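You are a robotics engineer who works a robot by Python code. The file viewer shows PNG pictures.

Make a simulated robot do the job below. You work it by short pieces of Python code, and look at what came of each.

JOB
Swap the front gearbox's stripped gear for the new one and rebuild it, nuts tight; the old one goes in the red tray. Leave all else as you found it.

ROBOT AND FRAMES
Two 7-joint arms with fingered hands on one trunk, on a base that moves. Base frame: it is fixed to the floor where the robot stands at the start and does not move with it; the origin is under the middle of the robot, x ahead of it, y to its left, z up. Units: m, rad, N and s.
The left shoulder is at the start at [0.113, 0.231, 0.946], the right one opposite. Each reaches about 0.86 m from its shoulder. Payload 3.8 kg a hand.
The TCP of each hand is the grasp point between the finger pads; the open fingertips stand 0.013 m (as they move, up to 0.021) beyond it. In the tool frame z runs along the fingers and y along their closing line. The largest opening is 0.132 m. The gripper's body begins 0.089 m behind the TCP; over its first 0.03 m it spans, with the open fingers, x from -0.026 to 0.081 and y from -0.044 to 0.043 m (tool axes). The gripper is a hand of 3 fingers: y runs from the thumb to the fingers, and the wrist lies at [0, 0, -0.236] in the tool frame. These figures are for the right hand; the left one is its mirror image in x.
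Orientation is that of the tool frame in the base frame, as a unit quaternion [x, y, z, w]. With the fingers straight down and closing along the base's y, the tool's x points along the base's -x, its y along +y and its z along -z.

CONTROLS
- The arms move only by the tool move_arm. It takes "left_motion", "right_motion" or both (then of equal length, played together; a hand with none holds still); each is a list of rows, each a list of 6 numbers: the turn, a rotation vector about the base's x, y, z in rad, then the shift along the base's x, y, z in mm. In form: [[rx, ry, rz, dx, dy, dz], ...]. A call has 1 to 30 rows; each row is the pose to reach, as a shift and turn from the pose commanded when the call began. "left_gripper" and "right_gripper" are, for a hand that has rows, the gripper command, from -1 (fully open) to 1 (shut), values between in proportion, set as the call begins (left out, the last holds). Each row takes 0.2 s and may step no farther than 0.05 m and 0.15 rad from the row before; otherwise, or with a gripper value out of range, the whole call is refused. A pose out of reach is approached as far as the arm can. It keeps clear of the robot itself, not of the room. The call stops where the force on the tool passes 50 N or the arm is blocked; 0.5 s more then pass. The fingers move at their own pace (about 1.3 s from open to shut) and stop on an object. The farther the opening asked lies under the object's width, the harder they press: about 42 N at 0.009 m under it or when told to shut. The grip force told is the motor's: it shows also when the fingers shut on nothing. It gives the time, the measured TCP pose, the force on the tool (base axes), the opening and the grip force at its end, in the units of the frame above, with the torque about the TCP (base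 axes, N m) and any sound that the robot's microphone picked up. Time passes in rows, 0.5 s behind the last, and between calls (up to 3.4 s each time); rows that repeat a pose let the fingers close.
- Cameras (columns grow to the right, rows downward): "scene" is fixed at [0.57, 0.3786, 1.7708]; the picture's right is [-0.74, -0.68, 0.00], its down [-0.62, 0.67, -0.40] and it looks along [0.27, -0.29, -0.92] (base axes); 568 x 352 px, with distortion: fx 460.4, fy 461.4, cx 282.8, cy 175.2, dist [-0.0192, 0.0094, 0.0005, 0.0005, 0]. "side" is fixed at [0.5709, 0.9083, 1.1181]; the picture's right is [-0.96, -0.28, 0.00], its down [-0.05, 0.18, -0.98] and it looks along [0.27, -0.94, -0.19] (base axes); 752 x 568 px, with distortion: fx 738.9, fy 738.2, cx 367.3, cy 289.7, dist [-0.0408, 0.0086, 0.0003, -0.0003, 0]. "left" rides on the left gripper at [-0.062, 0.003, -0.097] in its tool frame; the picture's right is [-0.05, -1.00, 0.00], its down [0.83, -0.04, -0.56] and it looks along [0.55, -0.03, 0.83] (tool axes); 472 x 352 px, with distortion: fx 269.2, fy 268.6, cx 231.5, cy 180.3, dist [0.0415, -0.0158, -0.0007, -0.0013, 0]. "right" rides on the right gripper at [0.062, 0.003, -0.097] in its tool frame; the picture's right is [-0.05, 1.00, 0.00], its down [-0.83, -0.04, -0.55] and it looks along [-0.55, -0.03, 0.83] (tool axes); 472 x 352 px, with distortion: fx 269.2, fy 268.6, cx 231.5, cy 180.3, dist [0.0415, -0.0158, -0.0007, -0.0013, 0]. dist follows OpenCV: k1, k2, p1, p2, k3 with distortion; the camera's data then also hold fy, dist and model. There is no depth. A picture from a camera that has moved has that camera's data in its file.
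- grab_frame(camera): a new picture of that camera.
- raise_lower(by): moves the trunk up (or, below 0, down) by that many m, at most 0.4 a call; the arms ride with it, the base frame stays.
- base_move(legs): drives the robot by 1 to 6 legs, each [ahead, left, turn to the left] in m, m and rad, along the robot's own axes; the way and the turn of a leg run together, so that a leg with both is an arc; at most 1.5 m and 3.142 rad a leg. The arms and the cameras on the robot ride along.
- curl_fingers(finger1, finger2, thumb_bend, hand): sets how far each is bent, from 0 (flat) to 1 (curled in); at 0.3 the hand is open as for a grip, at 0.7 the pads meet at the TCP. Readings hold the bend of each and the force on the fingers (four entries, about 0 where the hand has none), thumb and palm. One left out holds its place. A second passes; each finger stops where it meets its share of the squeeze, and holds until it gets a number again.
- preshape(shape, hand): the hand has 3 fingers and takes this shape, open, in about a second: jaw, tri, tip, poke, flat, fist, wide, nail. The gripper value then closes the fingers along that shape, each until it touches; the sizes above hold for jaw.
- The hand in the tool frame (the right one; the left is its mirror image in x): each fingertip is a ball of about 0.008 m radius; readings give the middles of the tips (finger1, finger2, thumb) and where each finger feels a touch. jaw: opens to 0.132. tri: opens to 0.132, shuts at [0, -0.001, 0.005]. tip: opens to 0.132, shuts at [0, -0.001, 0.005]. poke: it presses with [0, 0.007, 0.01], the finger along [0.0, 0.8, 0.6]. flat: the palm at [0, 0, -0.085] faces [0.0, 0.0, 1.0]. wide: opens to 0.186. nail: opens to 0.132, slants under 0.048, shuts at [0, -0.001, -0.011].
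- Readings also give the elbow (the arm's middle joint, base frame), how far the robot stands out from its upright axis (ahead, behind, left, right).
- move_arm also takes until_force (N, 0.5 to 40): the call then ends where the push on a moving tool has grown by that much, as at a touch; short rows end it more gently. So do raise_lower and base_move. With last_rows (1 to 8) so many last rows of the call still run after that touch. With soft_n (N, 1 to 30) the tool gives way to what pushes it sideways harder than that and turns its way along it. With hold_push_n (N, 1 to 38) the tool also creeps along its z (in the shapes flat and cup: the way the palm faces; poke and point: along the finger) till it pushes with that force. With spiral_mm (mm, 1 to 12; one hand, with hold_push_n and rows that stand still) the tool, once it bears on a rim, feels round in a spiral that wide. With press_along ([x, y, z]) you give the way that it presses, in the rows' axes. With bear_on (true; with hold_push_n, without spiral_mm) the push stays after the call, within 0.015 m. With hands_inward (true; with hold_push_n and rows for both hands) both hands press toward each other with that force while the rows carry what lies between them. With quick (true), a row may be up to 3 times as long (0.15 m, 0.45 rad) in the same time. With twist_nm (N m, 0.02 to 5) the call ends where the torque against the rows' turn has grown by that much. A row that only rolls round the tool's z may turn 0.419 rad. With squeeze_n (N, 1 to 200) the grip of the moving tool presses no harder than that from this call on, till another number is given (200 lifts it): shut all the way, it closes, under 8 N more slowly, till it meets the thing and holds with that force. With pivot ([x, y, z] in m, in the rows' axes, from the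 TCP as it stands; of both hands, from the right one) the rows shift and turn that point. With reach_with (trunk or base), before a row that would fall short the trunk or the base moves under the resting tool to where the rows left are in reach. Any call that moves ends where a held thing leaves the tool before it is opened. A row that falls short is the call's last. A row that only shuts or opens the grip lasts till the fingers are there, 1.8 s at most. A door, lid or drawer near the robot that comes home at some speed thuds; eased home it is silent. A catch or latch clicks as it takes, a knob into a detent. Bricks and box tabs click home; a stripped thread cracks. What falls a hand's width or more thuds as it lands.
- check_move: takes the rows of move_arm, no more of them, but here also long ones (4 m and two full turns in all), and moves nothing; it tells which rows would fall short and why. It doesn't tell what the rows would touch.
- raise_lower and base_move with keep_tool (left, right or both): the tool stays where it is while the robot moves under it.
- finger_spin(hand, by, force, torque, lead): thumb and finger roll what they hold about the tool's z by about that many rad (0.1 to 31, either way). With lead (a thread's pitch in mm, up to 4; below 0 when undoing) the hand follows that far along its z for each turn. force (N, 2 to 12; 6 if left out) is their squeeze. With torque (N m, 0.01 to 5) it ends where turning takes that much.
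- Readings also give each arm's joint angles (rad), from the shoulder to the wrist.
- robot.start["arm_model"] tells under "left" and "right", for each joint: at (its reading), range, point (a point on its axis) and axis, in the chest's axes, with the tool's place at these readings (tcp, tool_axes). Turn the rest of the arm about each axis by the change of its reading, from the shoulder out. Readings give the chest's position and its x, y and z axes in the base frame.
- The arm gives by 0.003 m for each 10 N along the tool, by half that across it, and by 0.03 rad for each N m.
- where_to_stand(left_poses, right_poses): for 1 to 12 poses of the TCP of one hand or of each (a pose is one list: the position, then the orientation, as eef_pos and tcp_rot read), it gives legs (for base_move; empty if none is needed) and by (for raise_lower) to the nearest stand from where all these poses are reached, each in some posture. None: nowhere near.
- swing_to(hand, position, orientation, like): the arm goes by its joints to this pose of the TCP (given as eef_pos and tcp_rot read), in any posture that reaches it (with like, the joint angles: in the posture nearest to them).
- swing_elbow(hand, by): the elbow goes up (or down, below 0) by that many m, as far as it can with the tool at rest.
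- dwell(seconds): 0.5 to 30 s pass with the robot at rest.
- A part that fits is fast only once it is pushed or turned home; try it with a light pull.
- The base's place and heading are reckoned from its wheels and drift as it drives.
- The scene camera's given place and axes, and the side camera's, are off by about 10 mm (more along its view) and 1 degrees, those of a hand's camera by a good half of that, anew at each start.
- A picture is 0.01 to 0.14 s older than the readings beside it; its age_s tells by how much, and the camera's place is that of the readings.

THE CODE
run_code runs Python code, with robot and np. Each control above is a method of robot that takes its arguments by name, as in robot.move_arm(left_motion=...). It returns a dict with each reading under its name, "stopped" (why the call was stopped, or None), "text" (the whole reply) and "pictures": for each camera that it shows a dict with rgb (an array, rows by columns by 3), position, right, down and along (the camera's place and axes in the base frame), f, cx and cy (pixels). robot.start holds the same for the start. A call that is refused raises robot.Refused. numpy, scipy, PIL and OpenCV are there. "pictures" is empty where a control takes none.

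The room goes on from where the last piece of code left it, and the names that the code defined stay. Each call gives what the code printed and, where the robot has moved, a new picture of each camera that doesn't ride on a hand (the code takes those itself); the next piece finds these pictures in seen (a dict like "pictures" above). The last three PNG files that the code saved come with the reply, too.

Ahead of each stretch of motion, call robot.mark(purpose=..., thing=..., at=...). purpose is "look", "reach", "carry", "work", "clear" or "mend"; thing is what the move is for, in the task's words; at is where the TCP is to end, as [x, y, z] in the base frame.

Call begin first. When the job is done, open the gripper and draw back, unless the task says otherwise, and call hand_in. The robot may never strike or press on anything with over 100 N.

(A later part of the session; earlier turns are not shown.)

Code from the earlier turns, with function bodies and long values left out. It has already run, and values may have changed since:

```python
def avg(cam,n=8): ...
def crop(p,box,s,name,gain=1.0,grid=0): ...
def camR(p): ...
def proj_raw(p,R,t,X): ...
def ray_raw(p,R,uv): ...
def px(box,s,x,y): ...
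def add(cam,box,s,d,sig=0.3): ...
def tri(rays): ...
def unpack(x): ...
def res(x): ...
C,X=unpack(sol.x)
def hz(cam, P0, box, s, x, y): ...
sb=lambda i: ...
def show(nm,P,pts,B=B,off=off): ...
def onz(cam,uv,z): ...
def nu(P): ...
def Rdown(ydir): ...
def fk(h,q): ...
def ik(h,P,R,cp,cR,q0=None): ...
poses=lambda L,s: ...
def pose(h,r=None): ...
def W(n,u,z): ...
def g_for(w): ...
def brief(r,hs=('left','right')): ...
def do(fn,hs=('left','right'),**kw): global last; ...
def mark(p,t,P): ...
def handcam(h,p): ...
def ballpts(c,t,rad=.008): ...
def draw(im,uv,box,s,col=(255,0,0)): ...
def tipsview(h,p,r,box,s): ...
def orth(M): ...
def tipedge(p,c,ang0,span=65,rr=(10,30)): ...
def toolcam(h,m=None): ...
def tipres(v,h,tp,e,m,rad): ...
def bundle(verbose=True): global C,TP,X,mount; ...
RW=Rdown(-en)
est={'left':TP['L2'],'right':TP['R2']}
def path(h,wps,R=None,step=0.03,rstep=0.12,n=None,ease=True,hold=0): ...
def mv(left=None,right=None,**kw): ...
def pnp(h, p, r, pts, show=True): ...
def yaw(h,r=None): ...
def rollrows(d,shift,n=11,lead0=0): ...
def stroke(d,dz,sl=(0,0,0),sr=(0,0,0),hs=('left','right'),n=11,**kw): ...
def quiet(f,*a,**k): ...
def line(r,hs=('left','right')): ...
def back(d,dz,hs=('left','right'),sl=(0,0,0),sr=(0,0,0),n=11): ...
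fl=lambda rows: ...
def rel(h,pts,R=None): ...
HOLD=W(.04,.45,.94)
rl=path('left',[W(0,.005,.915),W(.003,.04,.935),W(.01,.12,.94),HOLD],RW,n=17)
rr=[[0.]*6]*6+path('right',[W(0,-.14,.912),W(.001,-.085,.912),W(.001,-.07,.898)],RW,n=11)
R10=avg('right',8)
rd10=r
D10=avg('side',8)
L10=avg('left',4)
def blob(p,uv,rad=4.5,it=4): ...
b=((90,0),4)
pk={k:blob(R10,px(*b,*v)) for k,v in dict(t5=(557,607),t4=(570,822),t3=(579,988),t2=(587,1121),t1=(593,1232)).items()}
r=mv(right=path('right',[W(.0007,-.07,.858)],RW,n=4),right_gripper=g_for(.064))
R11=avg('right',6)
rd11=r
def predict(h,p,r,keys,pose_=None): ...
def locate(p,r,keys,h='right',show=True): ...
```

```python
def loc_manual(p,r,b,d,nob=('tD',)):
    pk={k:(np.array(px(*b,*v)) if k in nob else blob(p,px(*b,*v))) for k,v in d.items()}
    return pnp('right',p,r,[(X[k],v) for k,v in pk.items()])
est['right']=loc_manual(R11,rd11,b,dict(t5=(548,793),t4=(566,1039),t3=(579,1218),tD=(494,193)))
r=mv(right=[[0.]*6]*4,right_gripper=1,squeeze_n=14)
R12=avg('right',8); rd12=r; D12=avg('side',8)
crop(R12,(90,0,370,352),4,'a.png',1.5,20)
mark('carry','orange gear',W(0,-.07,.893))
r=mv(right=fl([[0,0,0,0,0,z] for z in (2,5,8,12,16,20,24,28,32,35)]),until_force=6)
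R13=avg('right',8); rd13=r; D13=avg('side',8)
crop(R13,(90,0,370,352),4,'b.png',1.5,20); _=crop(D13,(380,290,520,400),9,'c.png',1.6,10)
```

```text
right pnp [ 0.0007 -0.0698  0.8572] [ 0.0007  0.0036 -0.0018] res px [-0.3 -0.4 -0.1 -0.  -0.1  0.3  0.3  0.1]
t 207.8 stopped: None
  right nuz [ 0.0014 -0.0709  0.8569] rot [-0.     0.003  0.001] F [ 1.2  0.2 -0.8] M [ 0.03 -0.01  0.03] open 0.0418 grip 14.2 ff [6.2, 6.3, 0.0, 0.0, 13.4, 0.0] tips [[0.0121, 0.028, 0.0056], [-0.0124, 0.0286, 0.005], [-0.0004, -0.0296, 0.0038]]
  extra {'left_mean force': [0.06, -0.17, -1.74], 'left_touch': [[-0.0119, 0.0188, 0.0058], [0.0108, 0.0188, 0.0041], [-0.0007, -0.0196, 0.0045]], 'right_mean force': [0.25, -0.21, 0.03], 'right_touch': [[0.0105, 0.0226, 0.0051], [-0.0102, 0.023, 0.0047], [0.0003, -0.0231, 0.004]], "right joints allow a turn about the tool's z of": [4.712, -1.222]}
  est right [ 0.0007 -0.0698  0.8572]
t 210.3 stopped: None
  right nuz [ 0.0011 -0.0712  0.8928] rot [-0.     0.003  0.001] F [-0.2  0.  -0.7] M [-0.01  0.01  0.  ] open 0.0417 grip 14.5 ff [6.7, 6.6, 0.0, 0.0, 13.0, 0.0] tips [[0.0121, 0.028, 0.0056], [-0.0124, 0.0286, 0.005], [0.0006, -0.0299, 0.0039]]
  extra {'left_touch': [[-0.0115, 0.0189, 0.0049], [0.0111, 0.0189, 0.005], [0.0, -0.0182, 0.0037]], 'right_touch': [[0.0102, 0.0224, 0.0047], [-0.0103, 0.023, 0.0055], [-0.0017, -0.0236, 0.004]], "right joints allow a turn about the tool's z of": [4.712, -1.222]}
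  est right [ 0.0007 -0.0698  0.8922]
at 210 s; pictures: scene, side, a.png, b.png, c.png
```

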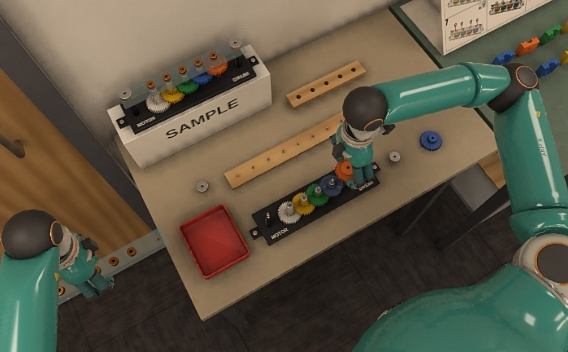

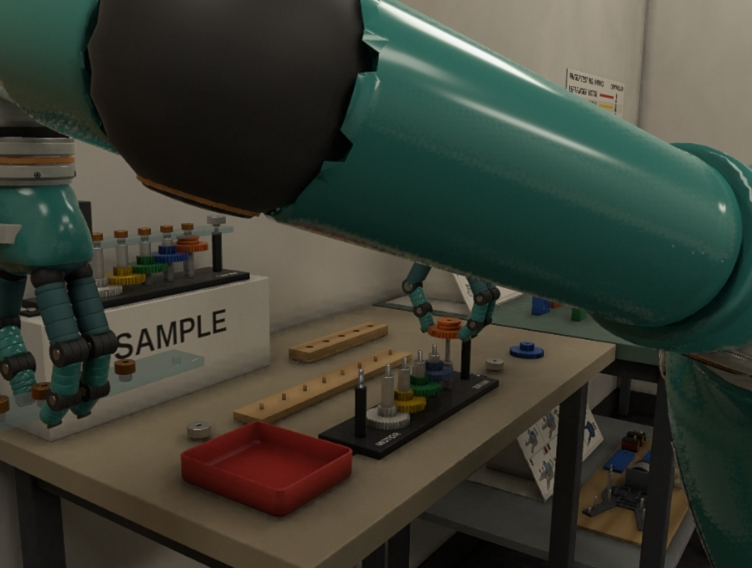

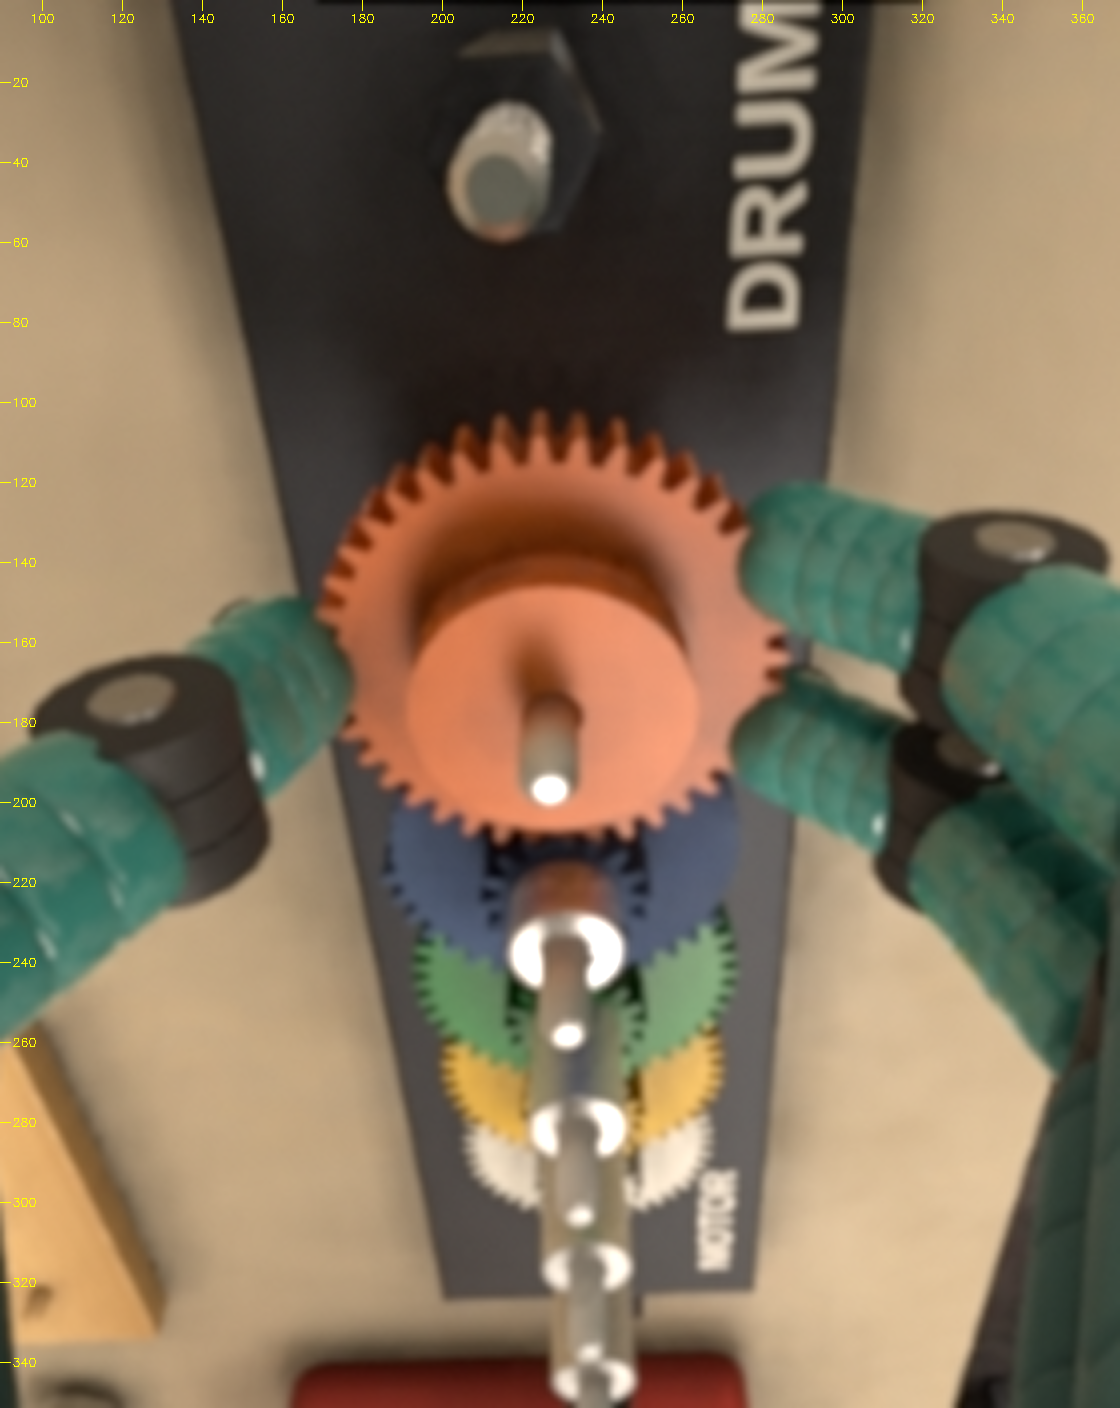

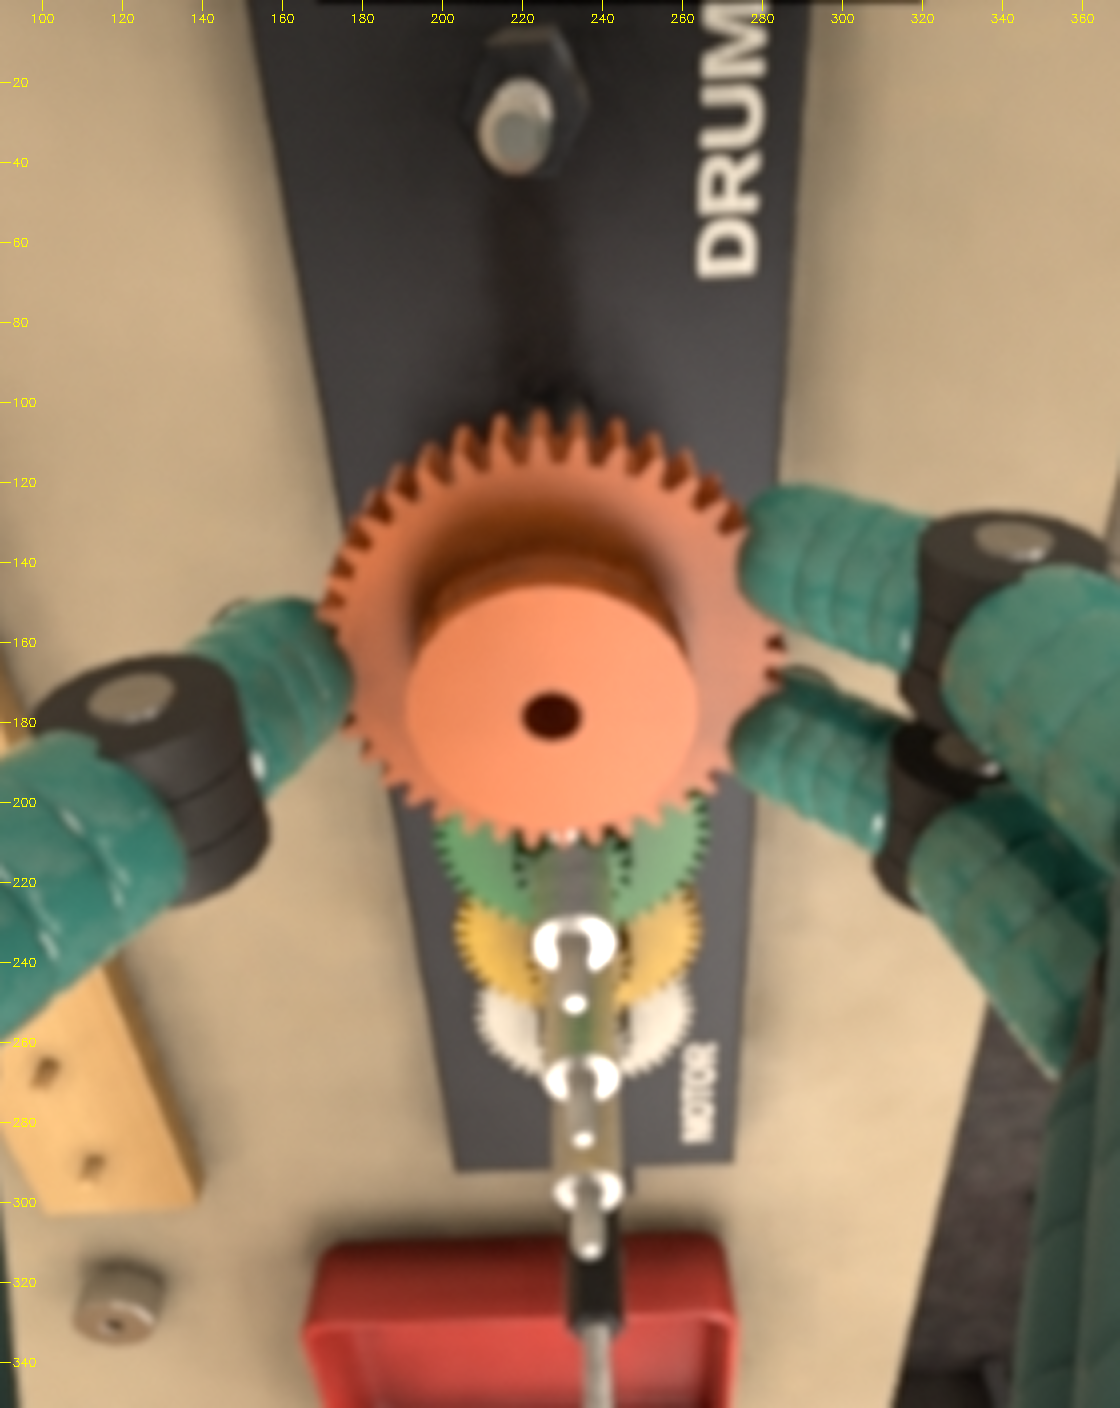

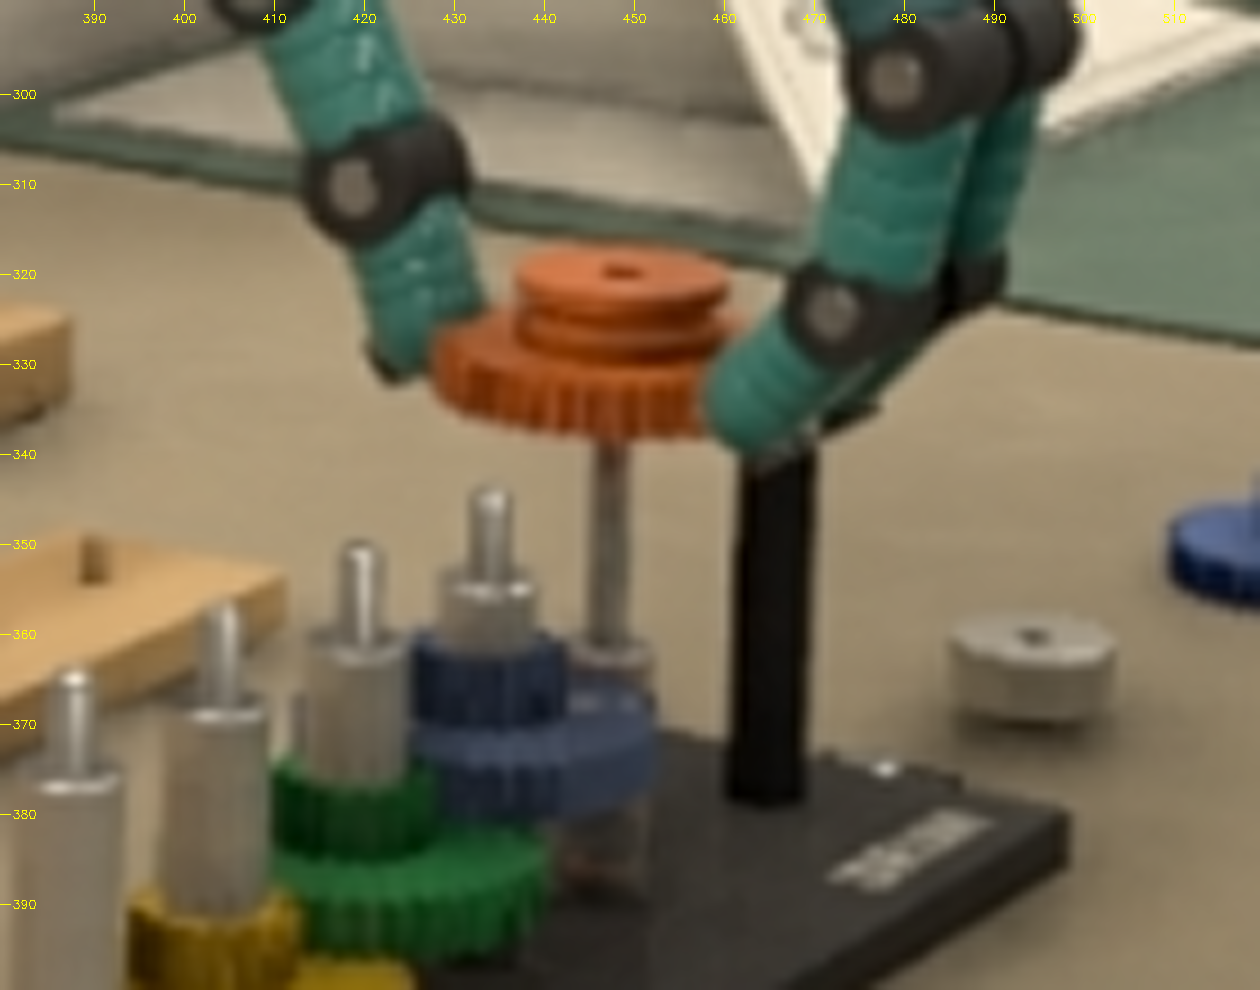

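```python
PO=(0.075,-0.245)
mark('carry','orange gear',W(*PO,.814))
r=mv(right=path('right',[W(.003,-.071,.902),W(.025,-.09,.91),W(.055,-.16,.905),W(.07,-.22,.875),W(*PO,.84),W(*PO,.82)],RW,step=.03))
r=mv(right=fl([[0,0,0,0,0,-2*k] for k in range(1,6)]),until_force=2.0)
R14=avg('right',4); D14=avg('side',6)
crop(R14,(90,0,370,352),3,'a.png',1.5,20); _=crop(D14,(380,290,560,400),8,'c.png',1.6,10)
```

```text
t 213.0 stopped: None
  right nuz [ 0.0763 -0.245   0.819 ] rot [-0.007 -0.003 -0.   ] F [-1.  -0.9  0.3] M [-0.04 -0.03 -0.01] open 0.0417 grip 14.3 ff [6.5, 6.7, 0.0, 0.0, 13.1, 0.1] tips [[0.0121, 0.028, 0.0056], [-0.0124, 0.0286, 0.005], [0.0006, -0.0299, 0.0039]]
  extra {'left_touch': [[-0.012, 0.0196, 0.0048], [0.0108, 0.0199, 0.005], [0.0, -0.0188, 0.0034]], 'right_touch': [[0.0099, 0.0234, 0.005], [-0.0103, 0.0239, 0.0051], [0.0004, -0.0232, 0.0035]], "right joints allow a turn about the tool's z of": [5.236, -0.698]}
  est right [ 0.075 -0.245  0.82 ]
t 214.4 stopped: stopped in row 5 (right hand): the force on the tool changed by as much as was asked; the commanded pose now lies on the row's line, as far along as the tool got
  right nuz [ 0.0754 -0.2462  0.8135] rot [-0.004 -0.002 -0.   ] F [0.1 0.1 0.1] M [-0.02  0.03  0.02] open 0.0417 grip 13.3 ff [7.2, 6.8, 0.1, 0.1, 13.1, 0.0] tips [[0.0121, 0.028, 0.0056], [-0.0124, 0.0286, 0.005], [0.0006, -0.0299, 0.0039]]
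  extra {'left_touch': [[-0.0115, 0.0197, 0.0046], [0.011, 0.0192, 0.0047], [0.0, -0.0187, 0.0039]], 'right_touch': [[0.0099, 0.0224, 0.0055], [-0.01, 0.0228, 0.0055], [0.0009, -0.0238, 0.0041]], "right joints allow a turn about the tool's z of": [5.236, -0.698], 'stopped in row 5 (right hand)': "the force on the tool changed by as much as was asked; the commanded pose now lies on the row's line, as far along as the tool got"}
  est from reading
  est right [ 0.0754 -0.2462  0.8135]
at 214 s; pictures: scene, side, a.png, c.png
```

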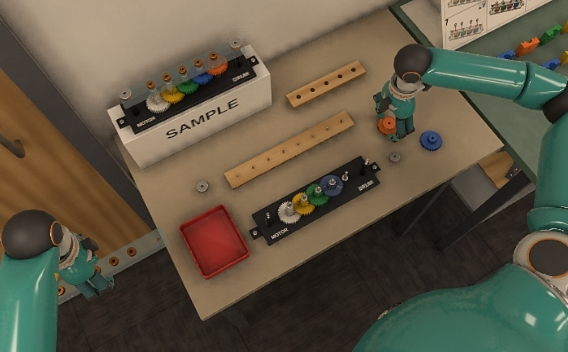

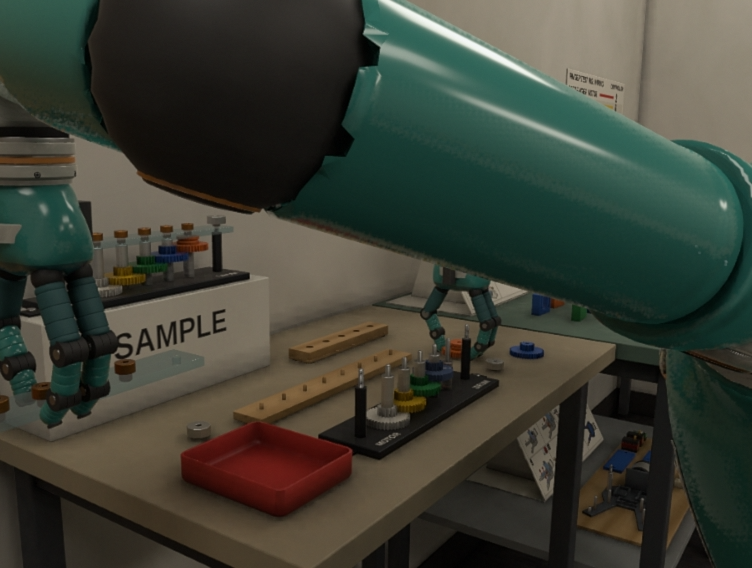

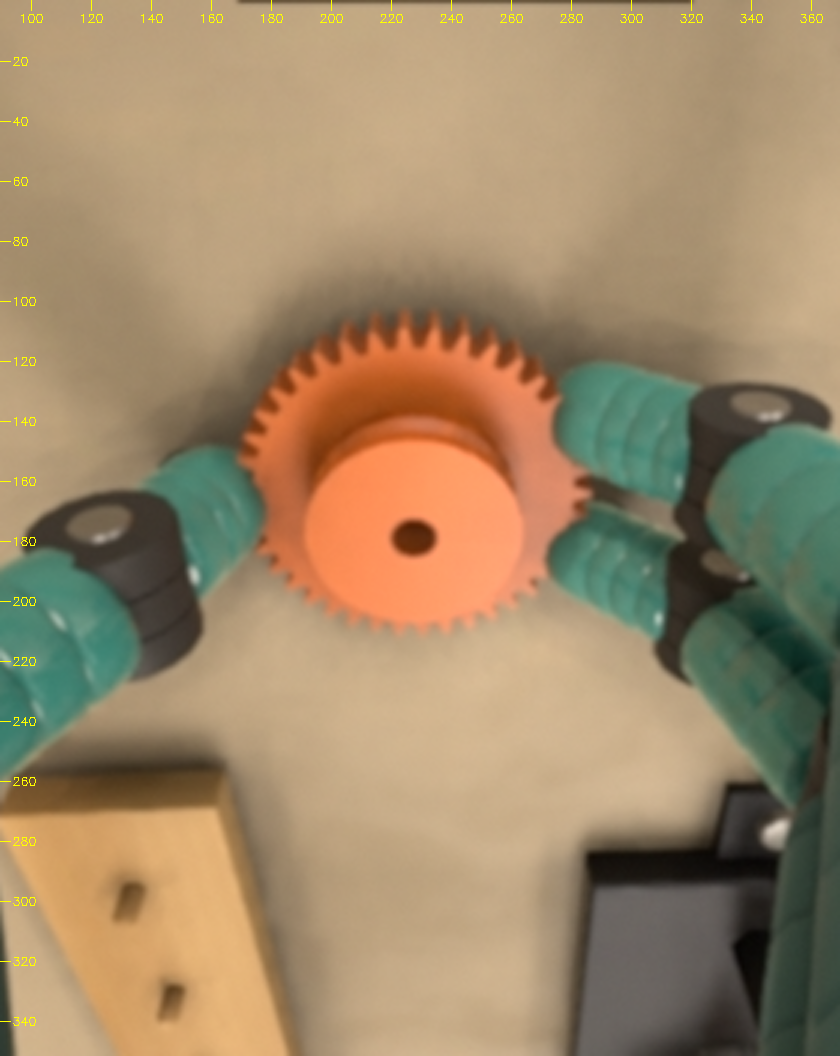

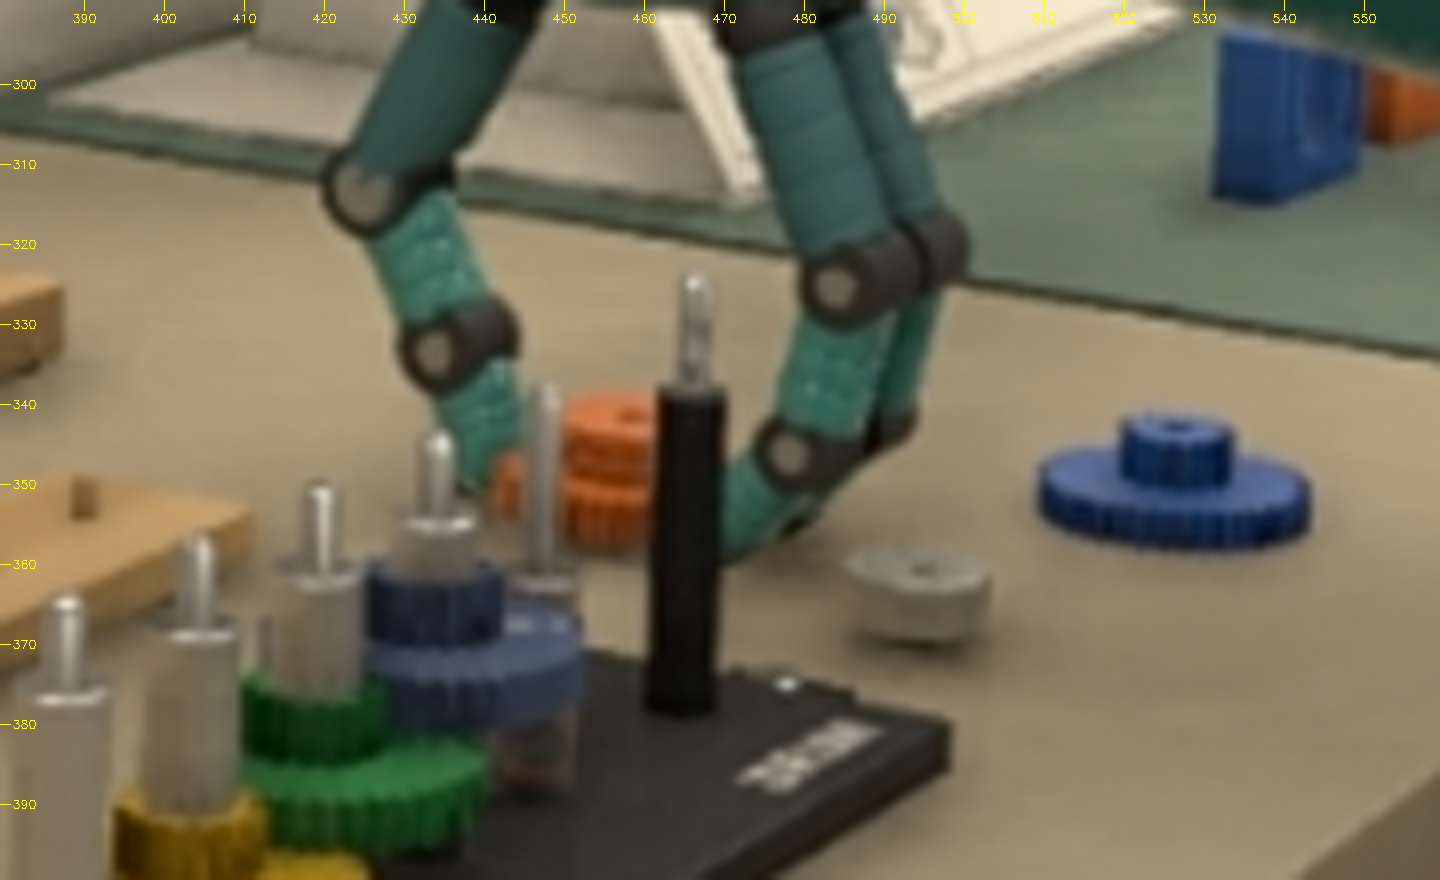

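```python
or_park=est['right'][0].copy()
mark('clear','orange gear',W(.075,-.245,.86))
rr=[[0.]*6]*2+path('right',[W(.075,-.245,.845),W(.068,-.225,.885),W(.04,-.15,.915),W(.008,-.06,.912),W(.0007,-.036,.9),W(.0007,-.035,.888)],RW,step=.035)
mark('reach','stripped gear',W(.0007,-.035,.888))
r=mv(right=rr,right_gripper=g_for(.062))
R15=avg('right',8); rd15=r; D15=avg('side',6)
crop(R15,(90,0,370,352),4,'a.png',1.5,20); _=crop(D15,(380,290,560,400),8,'c.png',1.6,10)
```

```text
t 218.3 stopped: None
  right nuz [-0.0013 -0.0339  0.888 ] rot [-0.001 -0.004 -0.   ] F [-0.4  0.3  0.1] M [0.01 0.   0.01] open 0.0618 grip 0.1 ff [0.0, 0.1, 0.1, 0.0, 0.0, 0.0] tips [[0.0126, 0.04, 0.0042], [-0.0126, 0.0395, 0.0051], [0.0005, -0.0395, 0.0039]]
  extra {'left_touch': [[-0.0117, 0.019, 0.0045], [0.0107, 0.0185, 0.0047], [-0.0006, -0.0192, 0.0038]], "right joints allow a turn about the tool's z of": [4.712, -1.222]}
  est right [ 0.0007 -0.035   0.888 ]
at 218 s; pictures: scene, side, a.png, c.png
```

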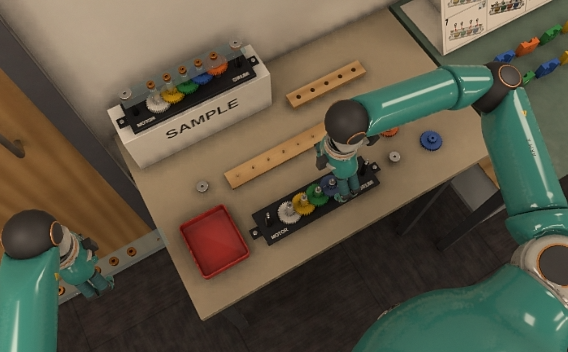

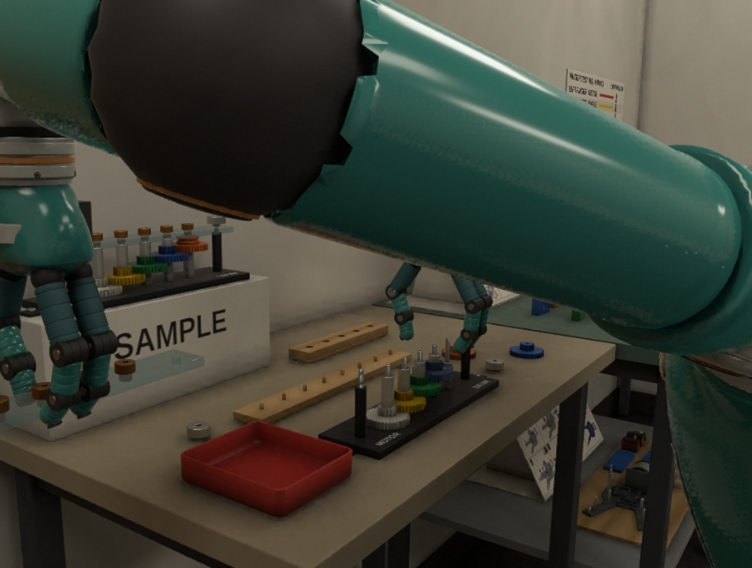

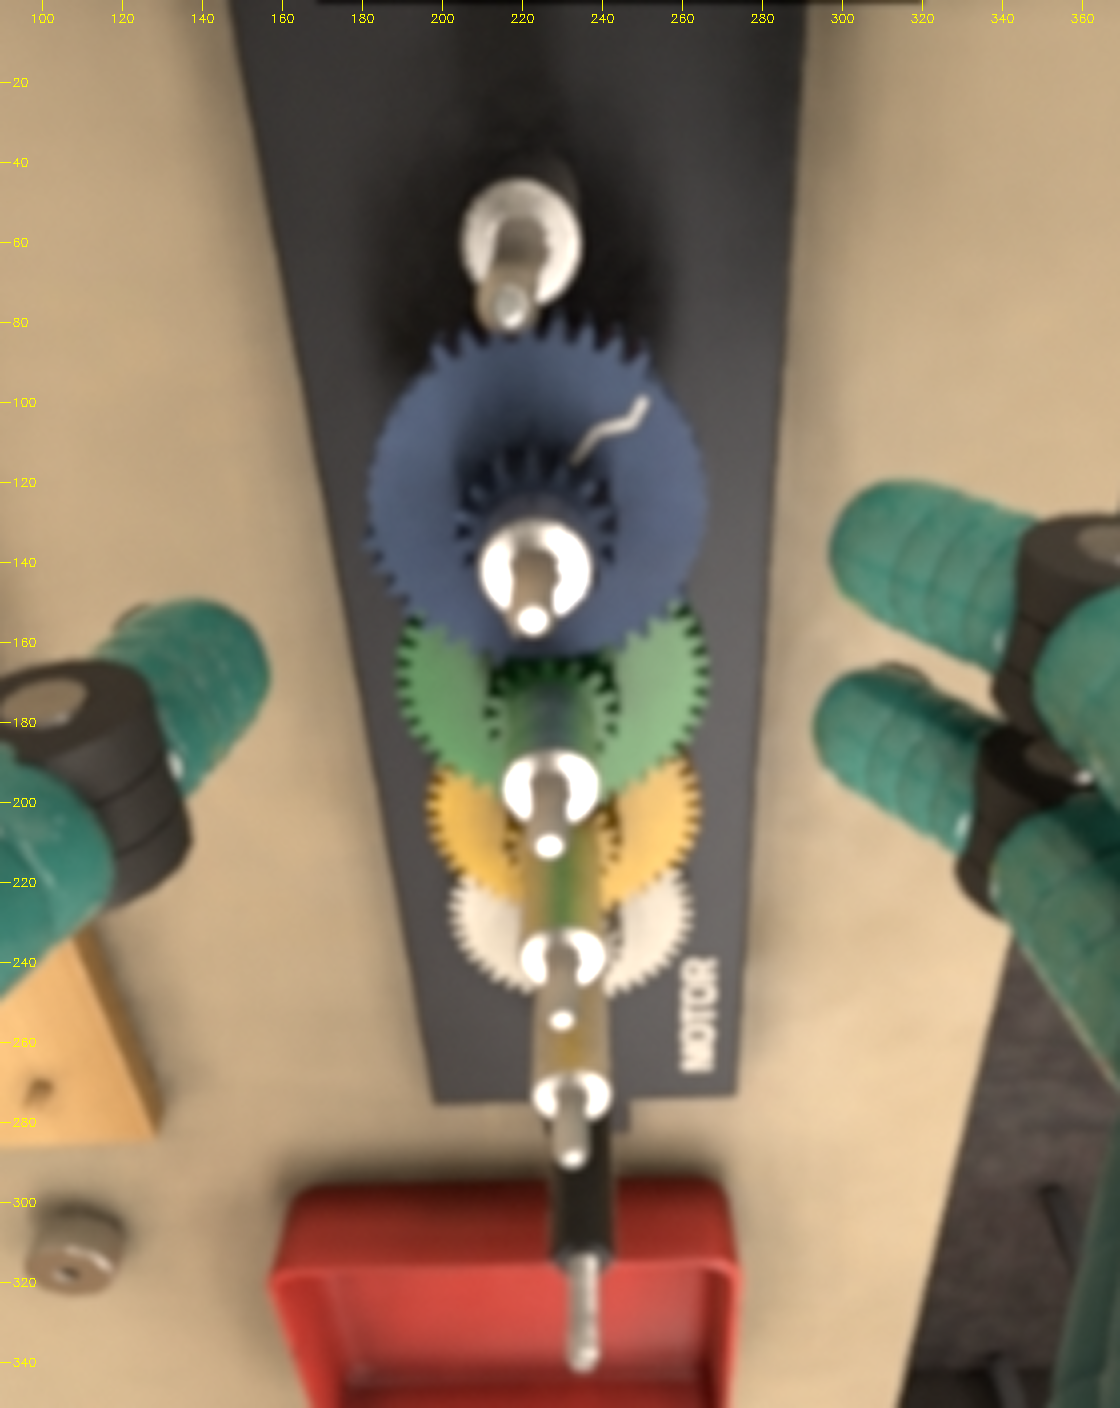

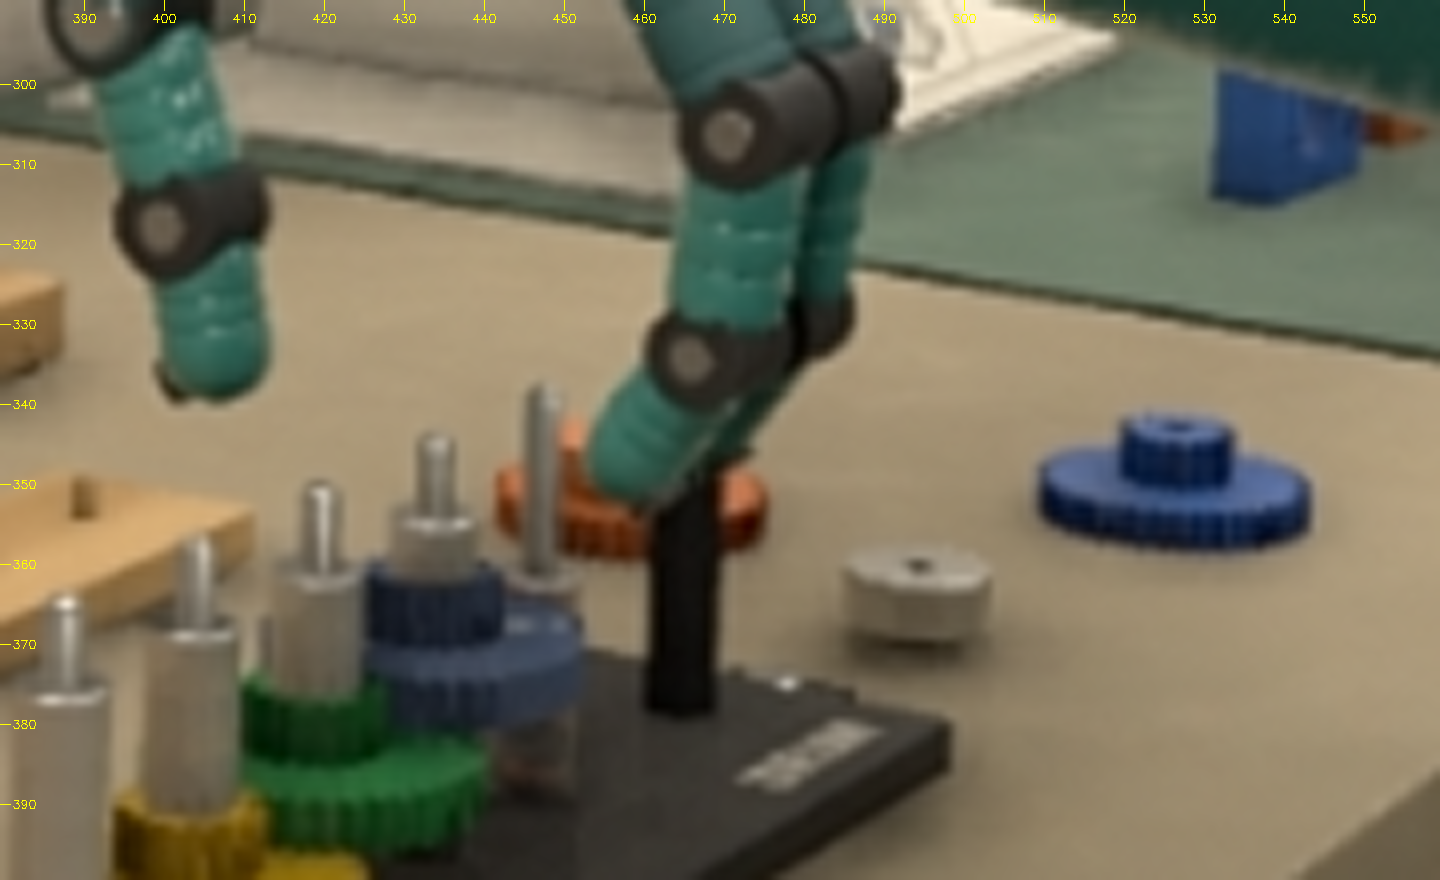

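```python
est['right']=loc_manual(R15,rd15,b,dict(t5=(510,303),t4=(532,620),t3=(549,845),t2=(561,1020),t1=(572,1157)),nob=('t5',))
for cam,bx,s,qs in [('S',(80,0),3,[(298,680),(428,610),(510,765),(380,838)]),('D',(170,310),6,[(62,868),(520,667),(1092,838),(660,1080)])]:
    for z in (0.829,0.832): print(cam,z,[nu(onz(cam,px(bx,s,*q),z))[:2] for q in qs])
print(hz('D',onz('D',px((170,310),6,660,1238),0.8005),(170,310),6,660,1080))
print('nuts',nu(onz('D',px((380,290),8,918,567),0.8148)))
mark('reach','stripped gear',W(.0007,-.035,.8492))
r=mv(right=path('right',[W(.0007,-.035,.8492)],RW,n=4))
R16=avg('right',8); rd16=r
_=crop(R16,(90,0,370,352),4,'a.png',1.5,20)
```

```text
right pnp [-0.0014 -0.033   0.8883] [-0.0001 -0.0045  0.0003] res px [-0.1  0.3 -0.  -0.5  0.2 -0.1  0.1  0.  -0.2  0.3]
S 0.829 [array([0.0863, 0.293 ]), array([0.0872, 0.1884]), array([-0.0434,  0.1906]), array([-0.0437,  0.2914])]
S 0.832 [array([0.0851, 0.2929]), array([0.086 , 0.1886]), array([-0.0442,  0.1908]), array([-0.0444,  0.2913])]
D 0.829 [array([0.0837, 0.2961]), array([0.0848, 0.1906]), array([-0.0386,  0.1912]), array([-0.0385,  0.2954])]
D 0.832 [array([0.0784, 0.3006]), array([0.0795, 0.1963]), array([-0.0426,  0.1968]), array([-0.0425,  0.3   ])]
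(np.float64(0.3), np.float64(0.8251))
nuts [-0.0027 -0.2091  0.8148]
t 219.4 stopped: None
  right nuz [ 0.0021 -0.0353  0.8509] rot [ 0.002  0.003 -0.   ] F [ 0.1 -0.3  0.3] M [ 0.   -0.01 -0.04] open 0.0618 grip 0.1 ff [0.0, 0.0, 0.0, 0.0, 0.1, 0.0] tips [[0.0126, 0.04, 0.0042], [-0.0126, 0.0395, 0.0051], [0.0005, -0.0395, 0.0039]]
  extra {'left_touch': [[-0.0121, 0.0189, 0.0049], [0.0111, 0.0189, 0.0055], [-0.0002, -0.0186, 0.0039]], "right joints allow a turn about the tool's z of": [4.712, -1.222]}
  est right [ 0.0007 -0.035   0.8492]
at 219 s; pictures: scene, side, a.png
```

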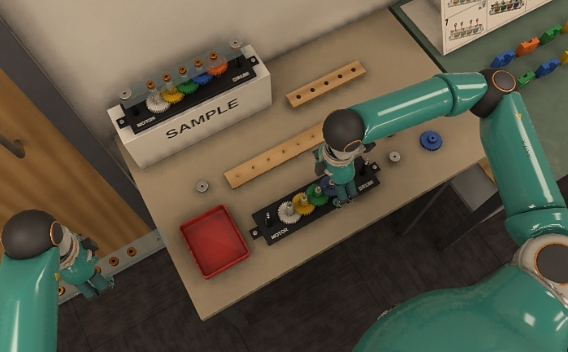

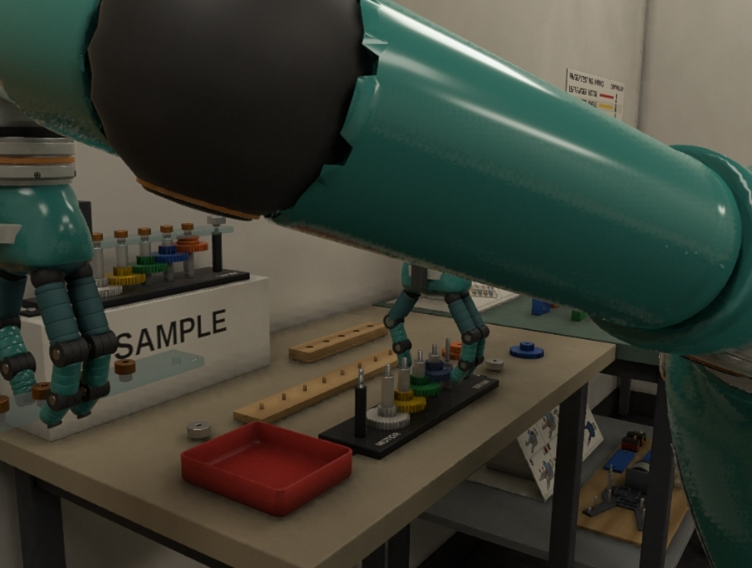

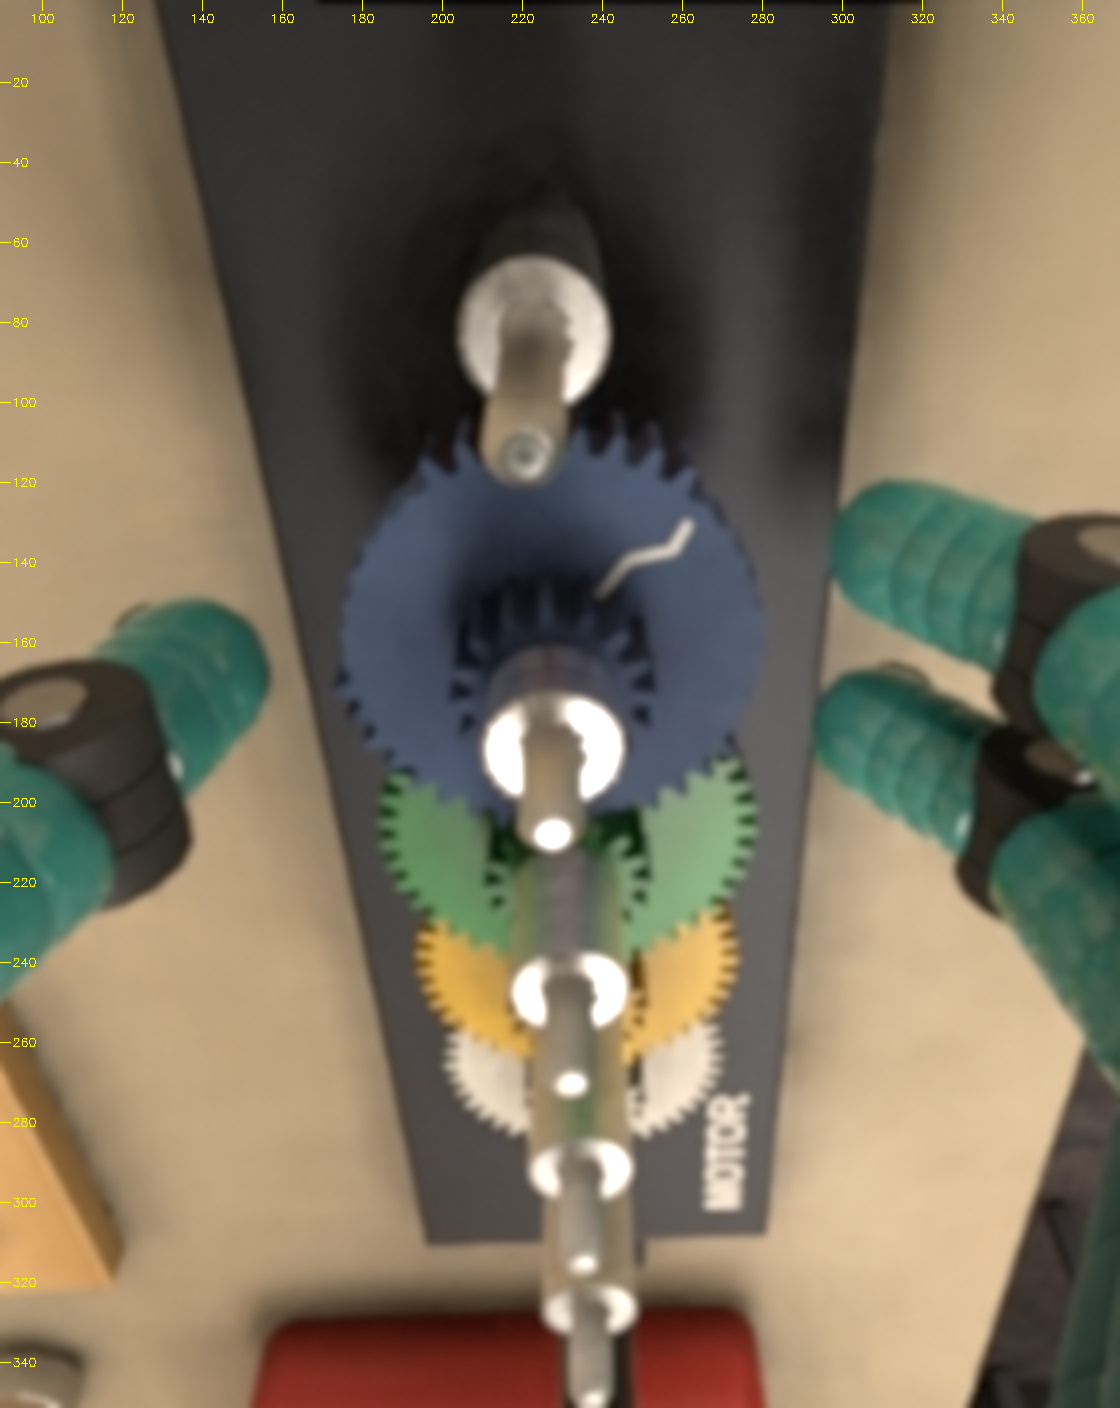

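```python
est['right']=loc_manual(R16,rd16,b,dict(t5=(523,455),t4=(552,833),t3=(570,1084),t2=(583,1263)),nob=('t5',))
dz=.8490-est['right'][0][2]; row=[0,0,0,0,0,float(dz*1000)] if abs(dz)>.0005 else [0.]*6
r=mv(right=[row]*4,right_gripper=1,squeeze_n=14)
R17=avg('right',8); rd17=r
crop(R17,(90,0,370,352),4,'a.png',1.5,20)
mark('carry','stripped gear',W(0,-.035,.895))
r=mv(right=fl([[0,0,0,0,0,z] for z in (2,5,8,12,16,20,24,28,32,36,40,44)]),until_force=6)
R18=avg('right',8); rd18=r; D18=avg('side',8)
crop(R18,(90,0,370,352),4,'b.png',1.5,20); _=crop(D18,(380,290,520,400),9,'c.png',1.6,10)
```

```text
right pnp [ 0.0012 -0.0347  0.8511] [ 0.0033  0.004  -0.0028] res px [ 0.3  0.1  0.  -0.3 -0.3  0.1 -0.1  0.1]
t 220.6 stopped: None
  right nuz [ 0.003  -0.0352  0.8485] rot [ 0.002  0.003 -0.   ] F [ 0.   0.5 -0.4] M [-0.03 -0.01  0.  ] open 0.0417 grip 14.1 ff [2.9, 2.7, 0.0, 0.0, 5.6, 0.0] tips [[0.012, 0.0306, 0.0046], [-0.0123, 0.0298, 0.0048], [-0.0005, -0.0285, 0.0041]]
  extra {'left_mean force': [-0.45, -0.02, -1.52], 'left_touch': [[-0.0118, 0.0193, 0.0052], [0.0111, 0.0193, 0.0047], [-0.0004, -0.019, 0.0044]], 'right_mean force': [-0.07, 0.44, -0.05], 'right_touch': [[0.01, 0.0233, 0.0052], [-0.0093, 0.0238, 0.0046], [0.0004, -0.0219, 0.004]], "right joints allow a turn about the tool's z of": [4.712, -1.222]}
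  est right [ 0.0012 -0.0347  0.849 ]
t 223.4 stopped: None
  right nuz [ 0.0012 -0.0361  0.8919] rot [ 0.004  0.005 -0.   ] F [ 0.3  0.5 -0.1] M [0.01 0.01 0.  ] open 0.0411 grip 13.3 ff [7.2, 6.9, 0.1, 0.1, 13.6, 0.0] tips [[0.0123, 0.0287, 0.0051], [-0.0123, 0.0295, 0.0049], [-0.0005, -0.0285, 0.0041]]
  extra {'left_touch': [[-0.012, 0.0189, 0.0052], [0.0107, 0.0195, 0.0049], [-0.0007, -0.019, 0.0045]], 'right_touch': [[0.0106, 0.0217, 0.0048], [-0.0096, 0.0237, 0.0046], [-0.0013, -0.0229, 0.0045]], "right joints allow a turn about the tool's z of": [4.712, -1.222]}
  est right [ 0.0012 -0.0347  0.893 ]
at 223 s; pictures: scene, side, a.png, b.png, c.png
```

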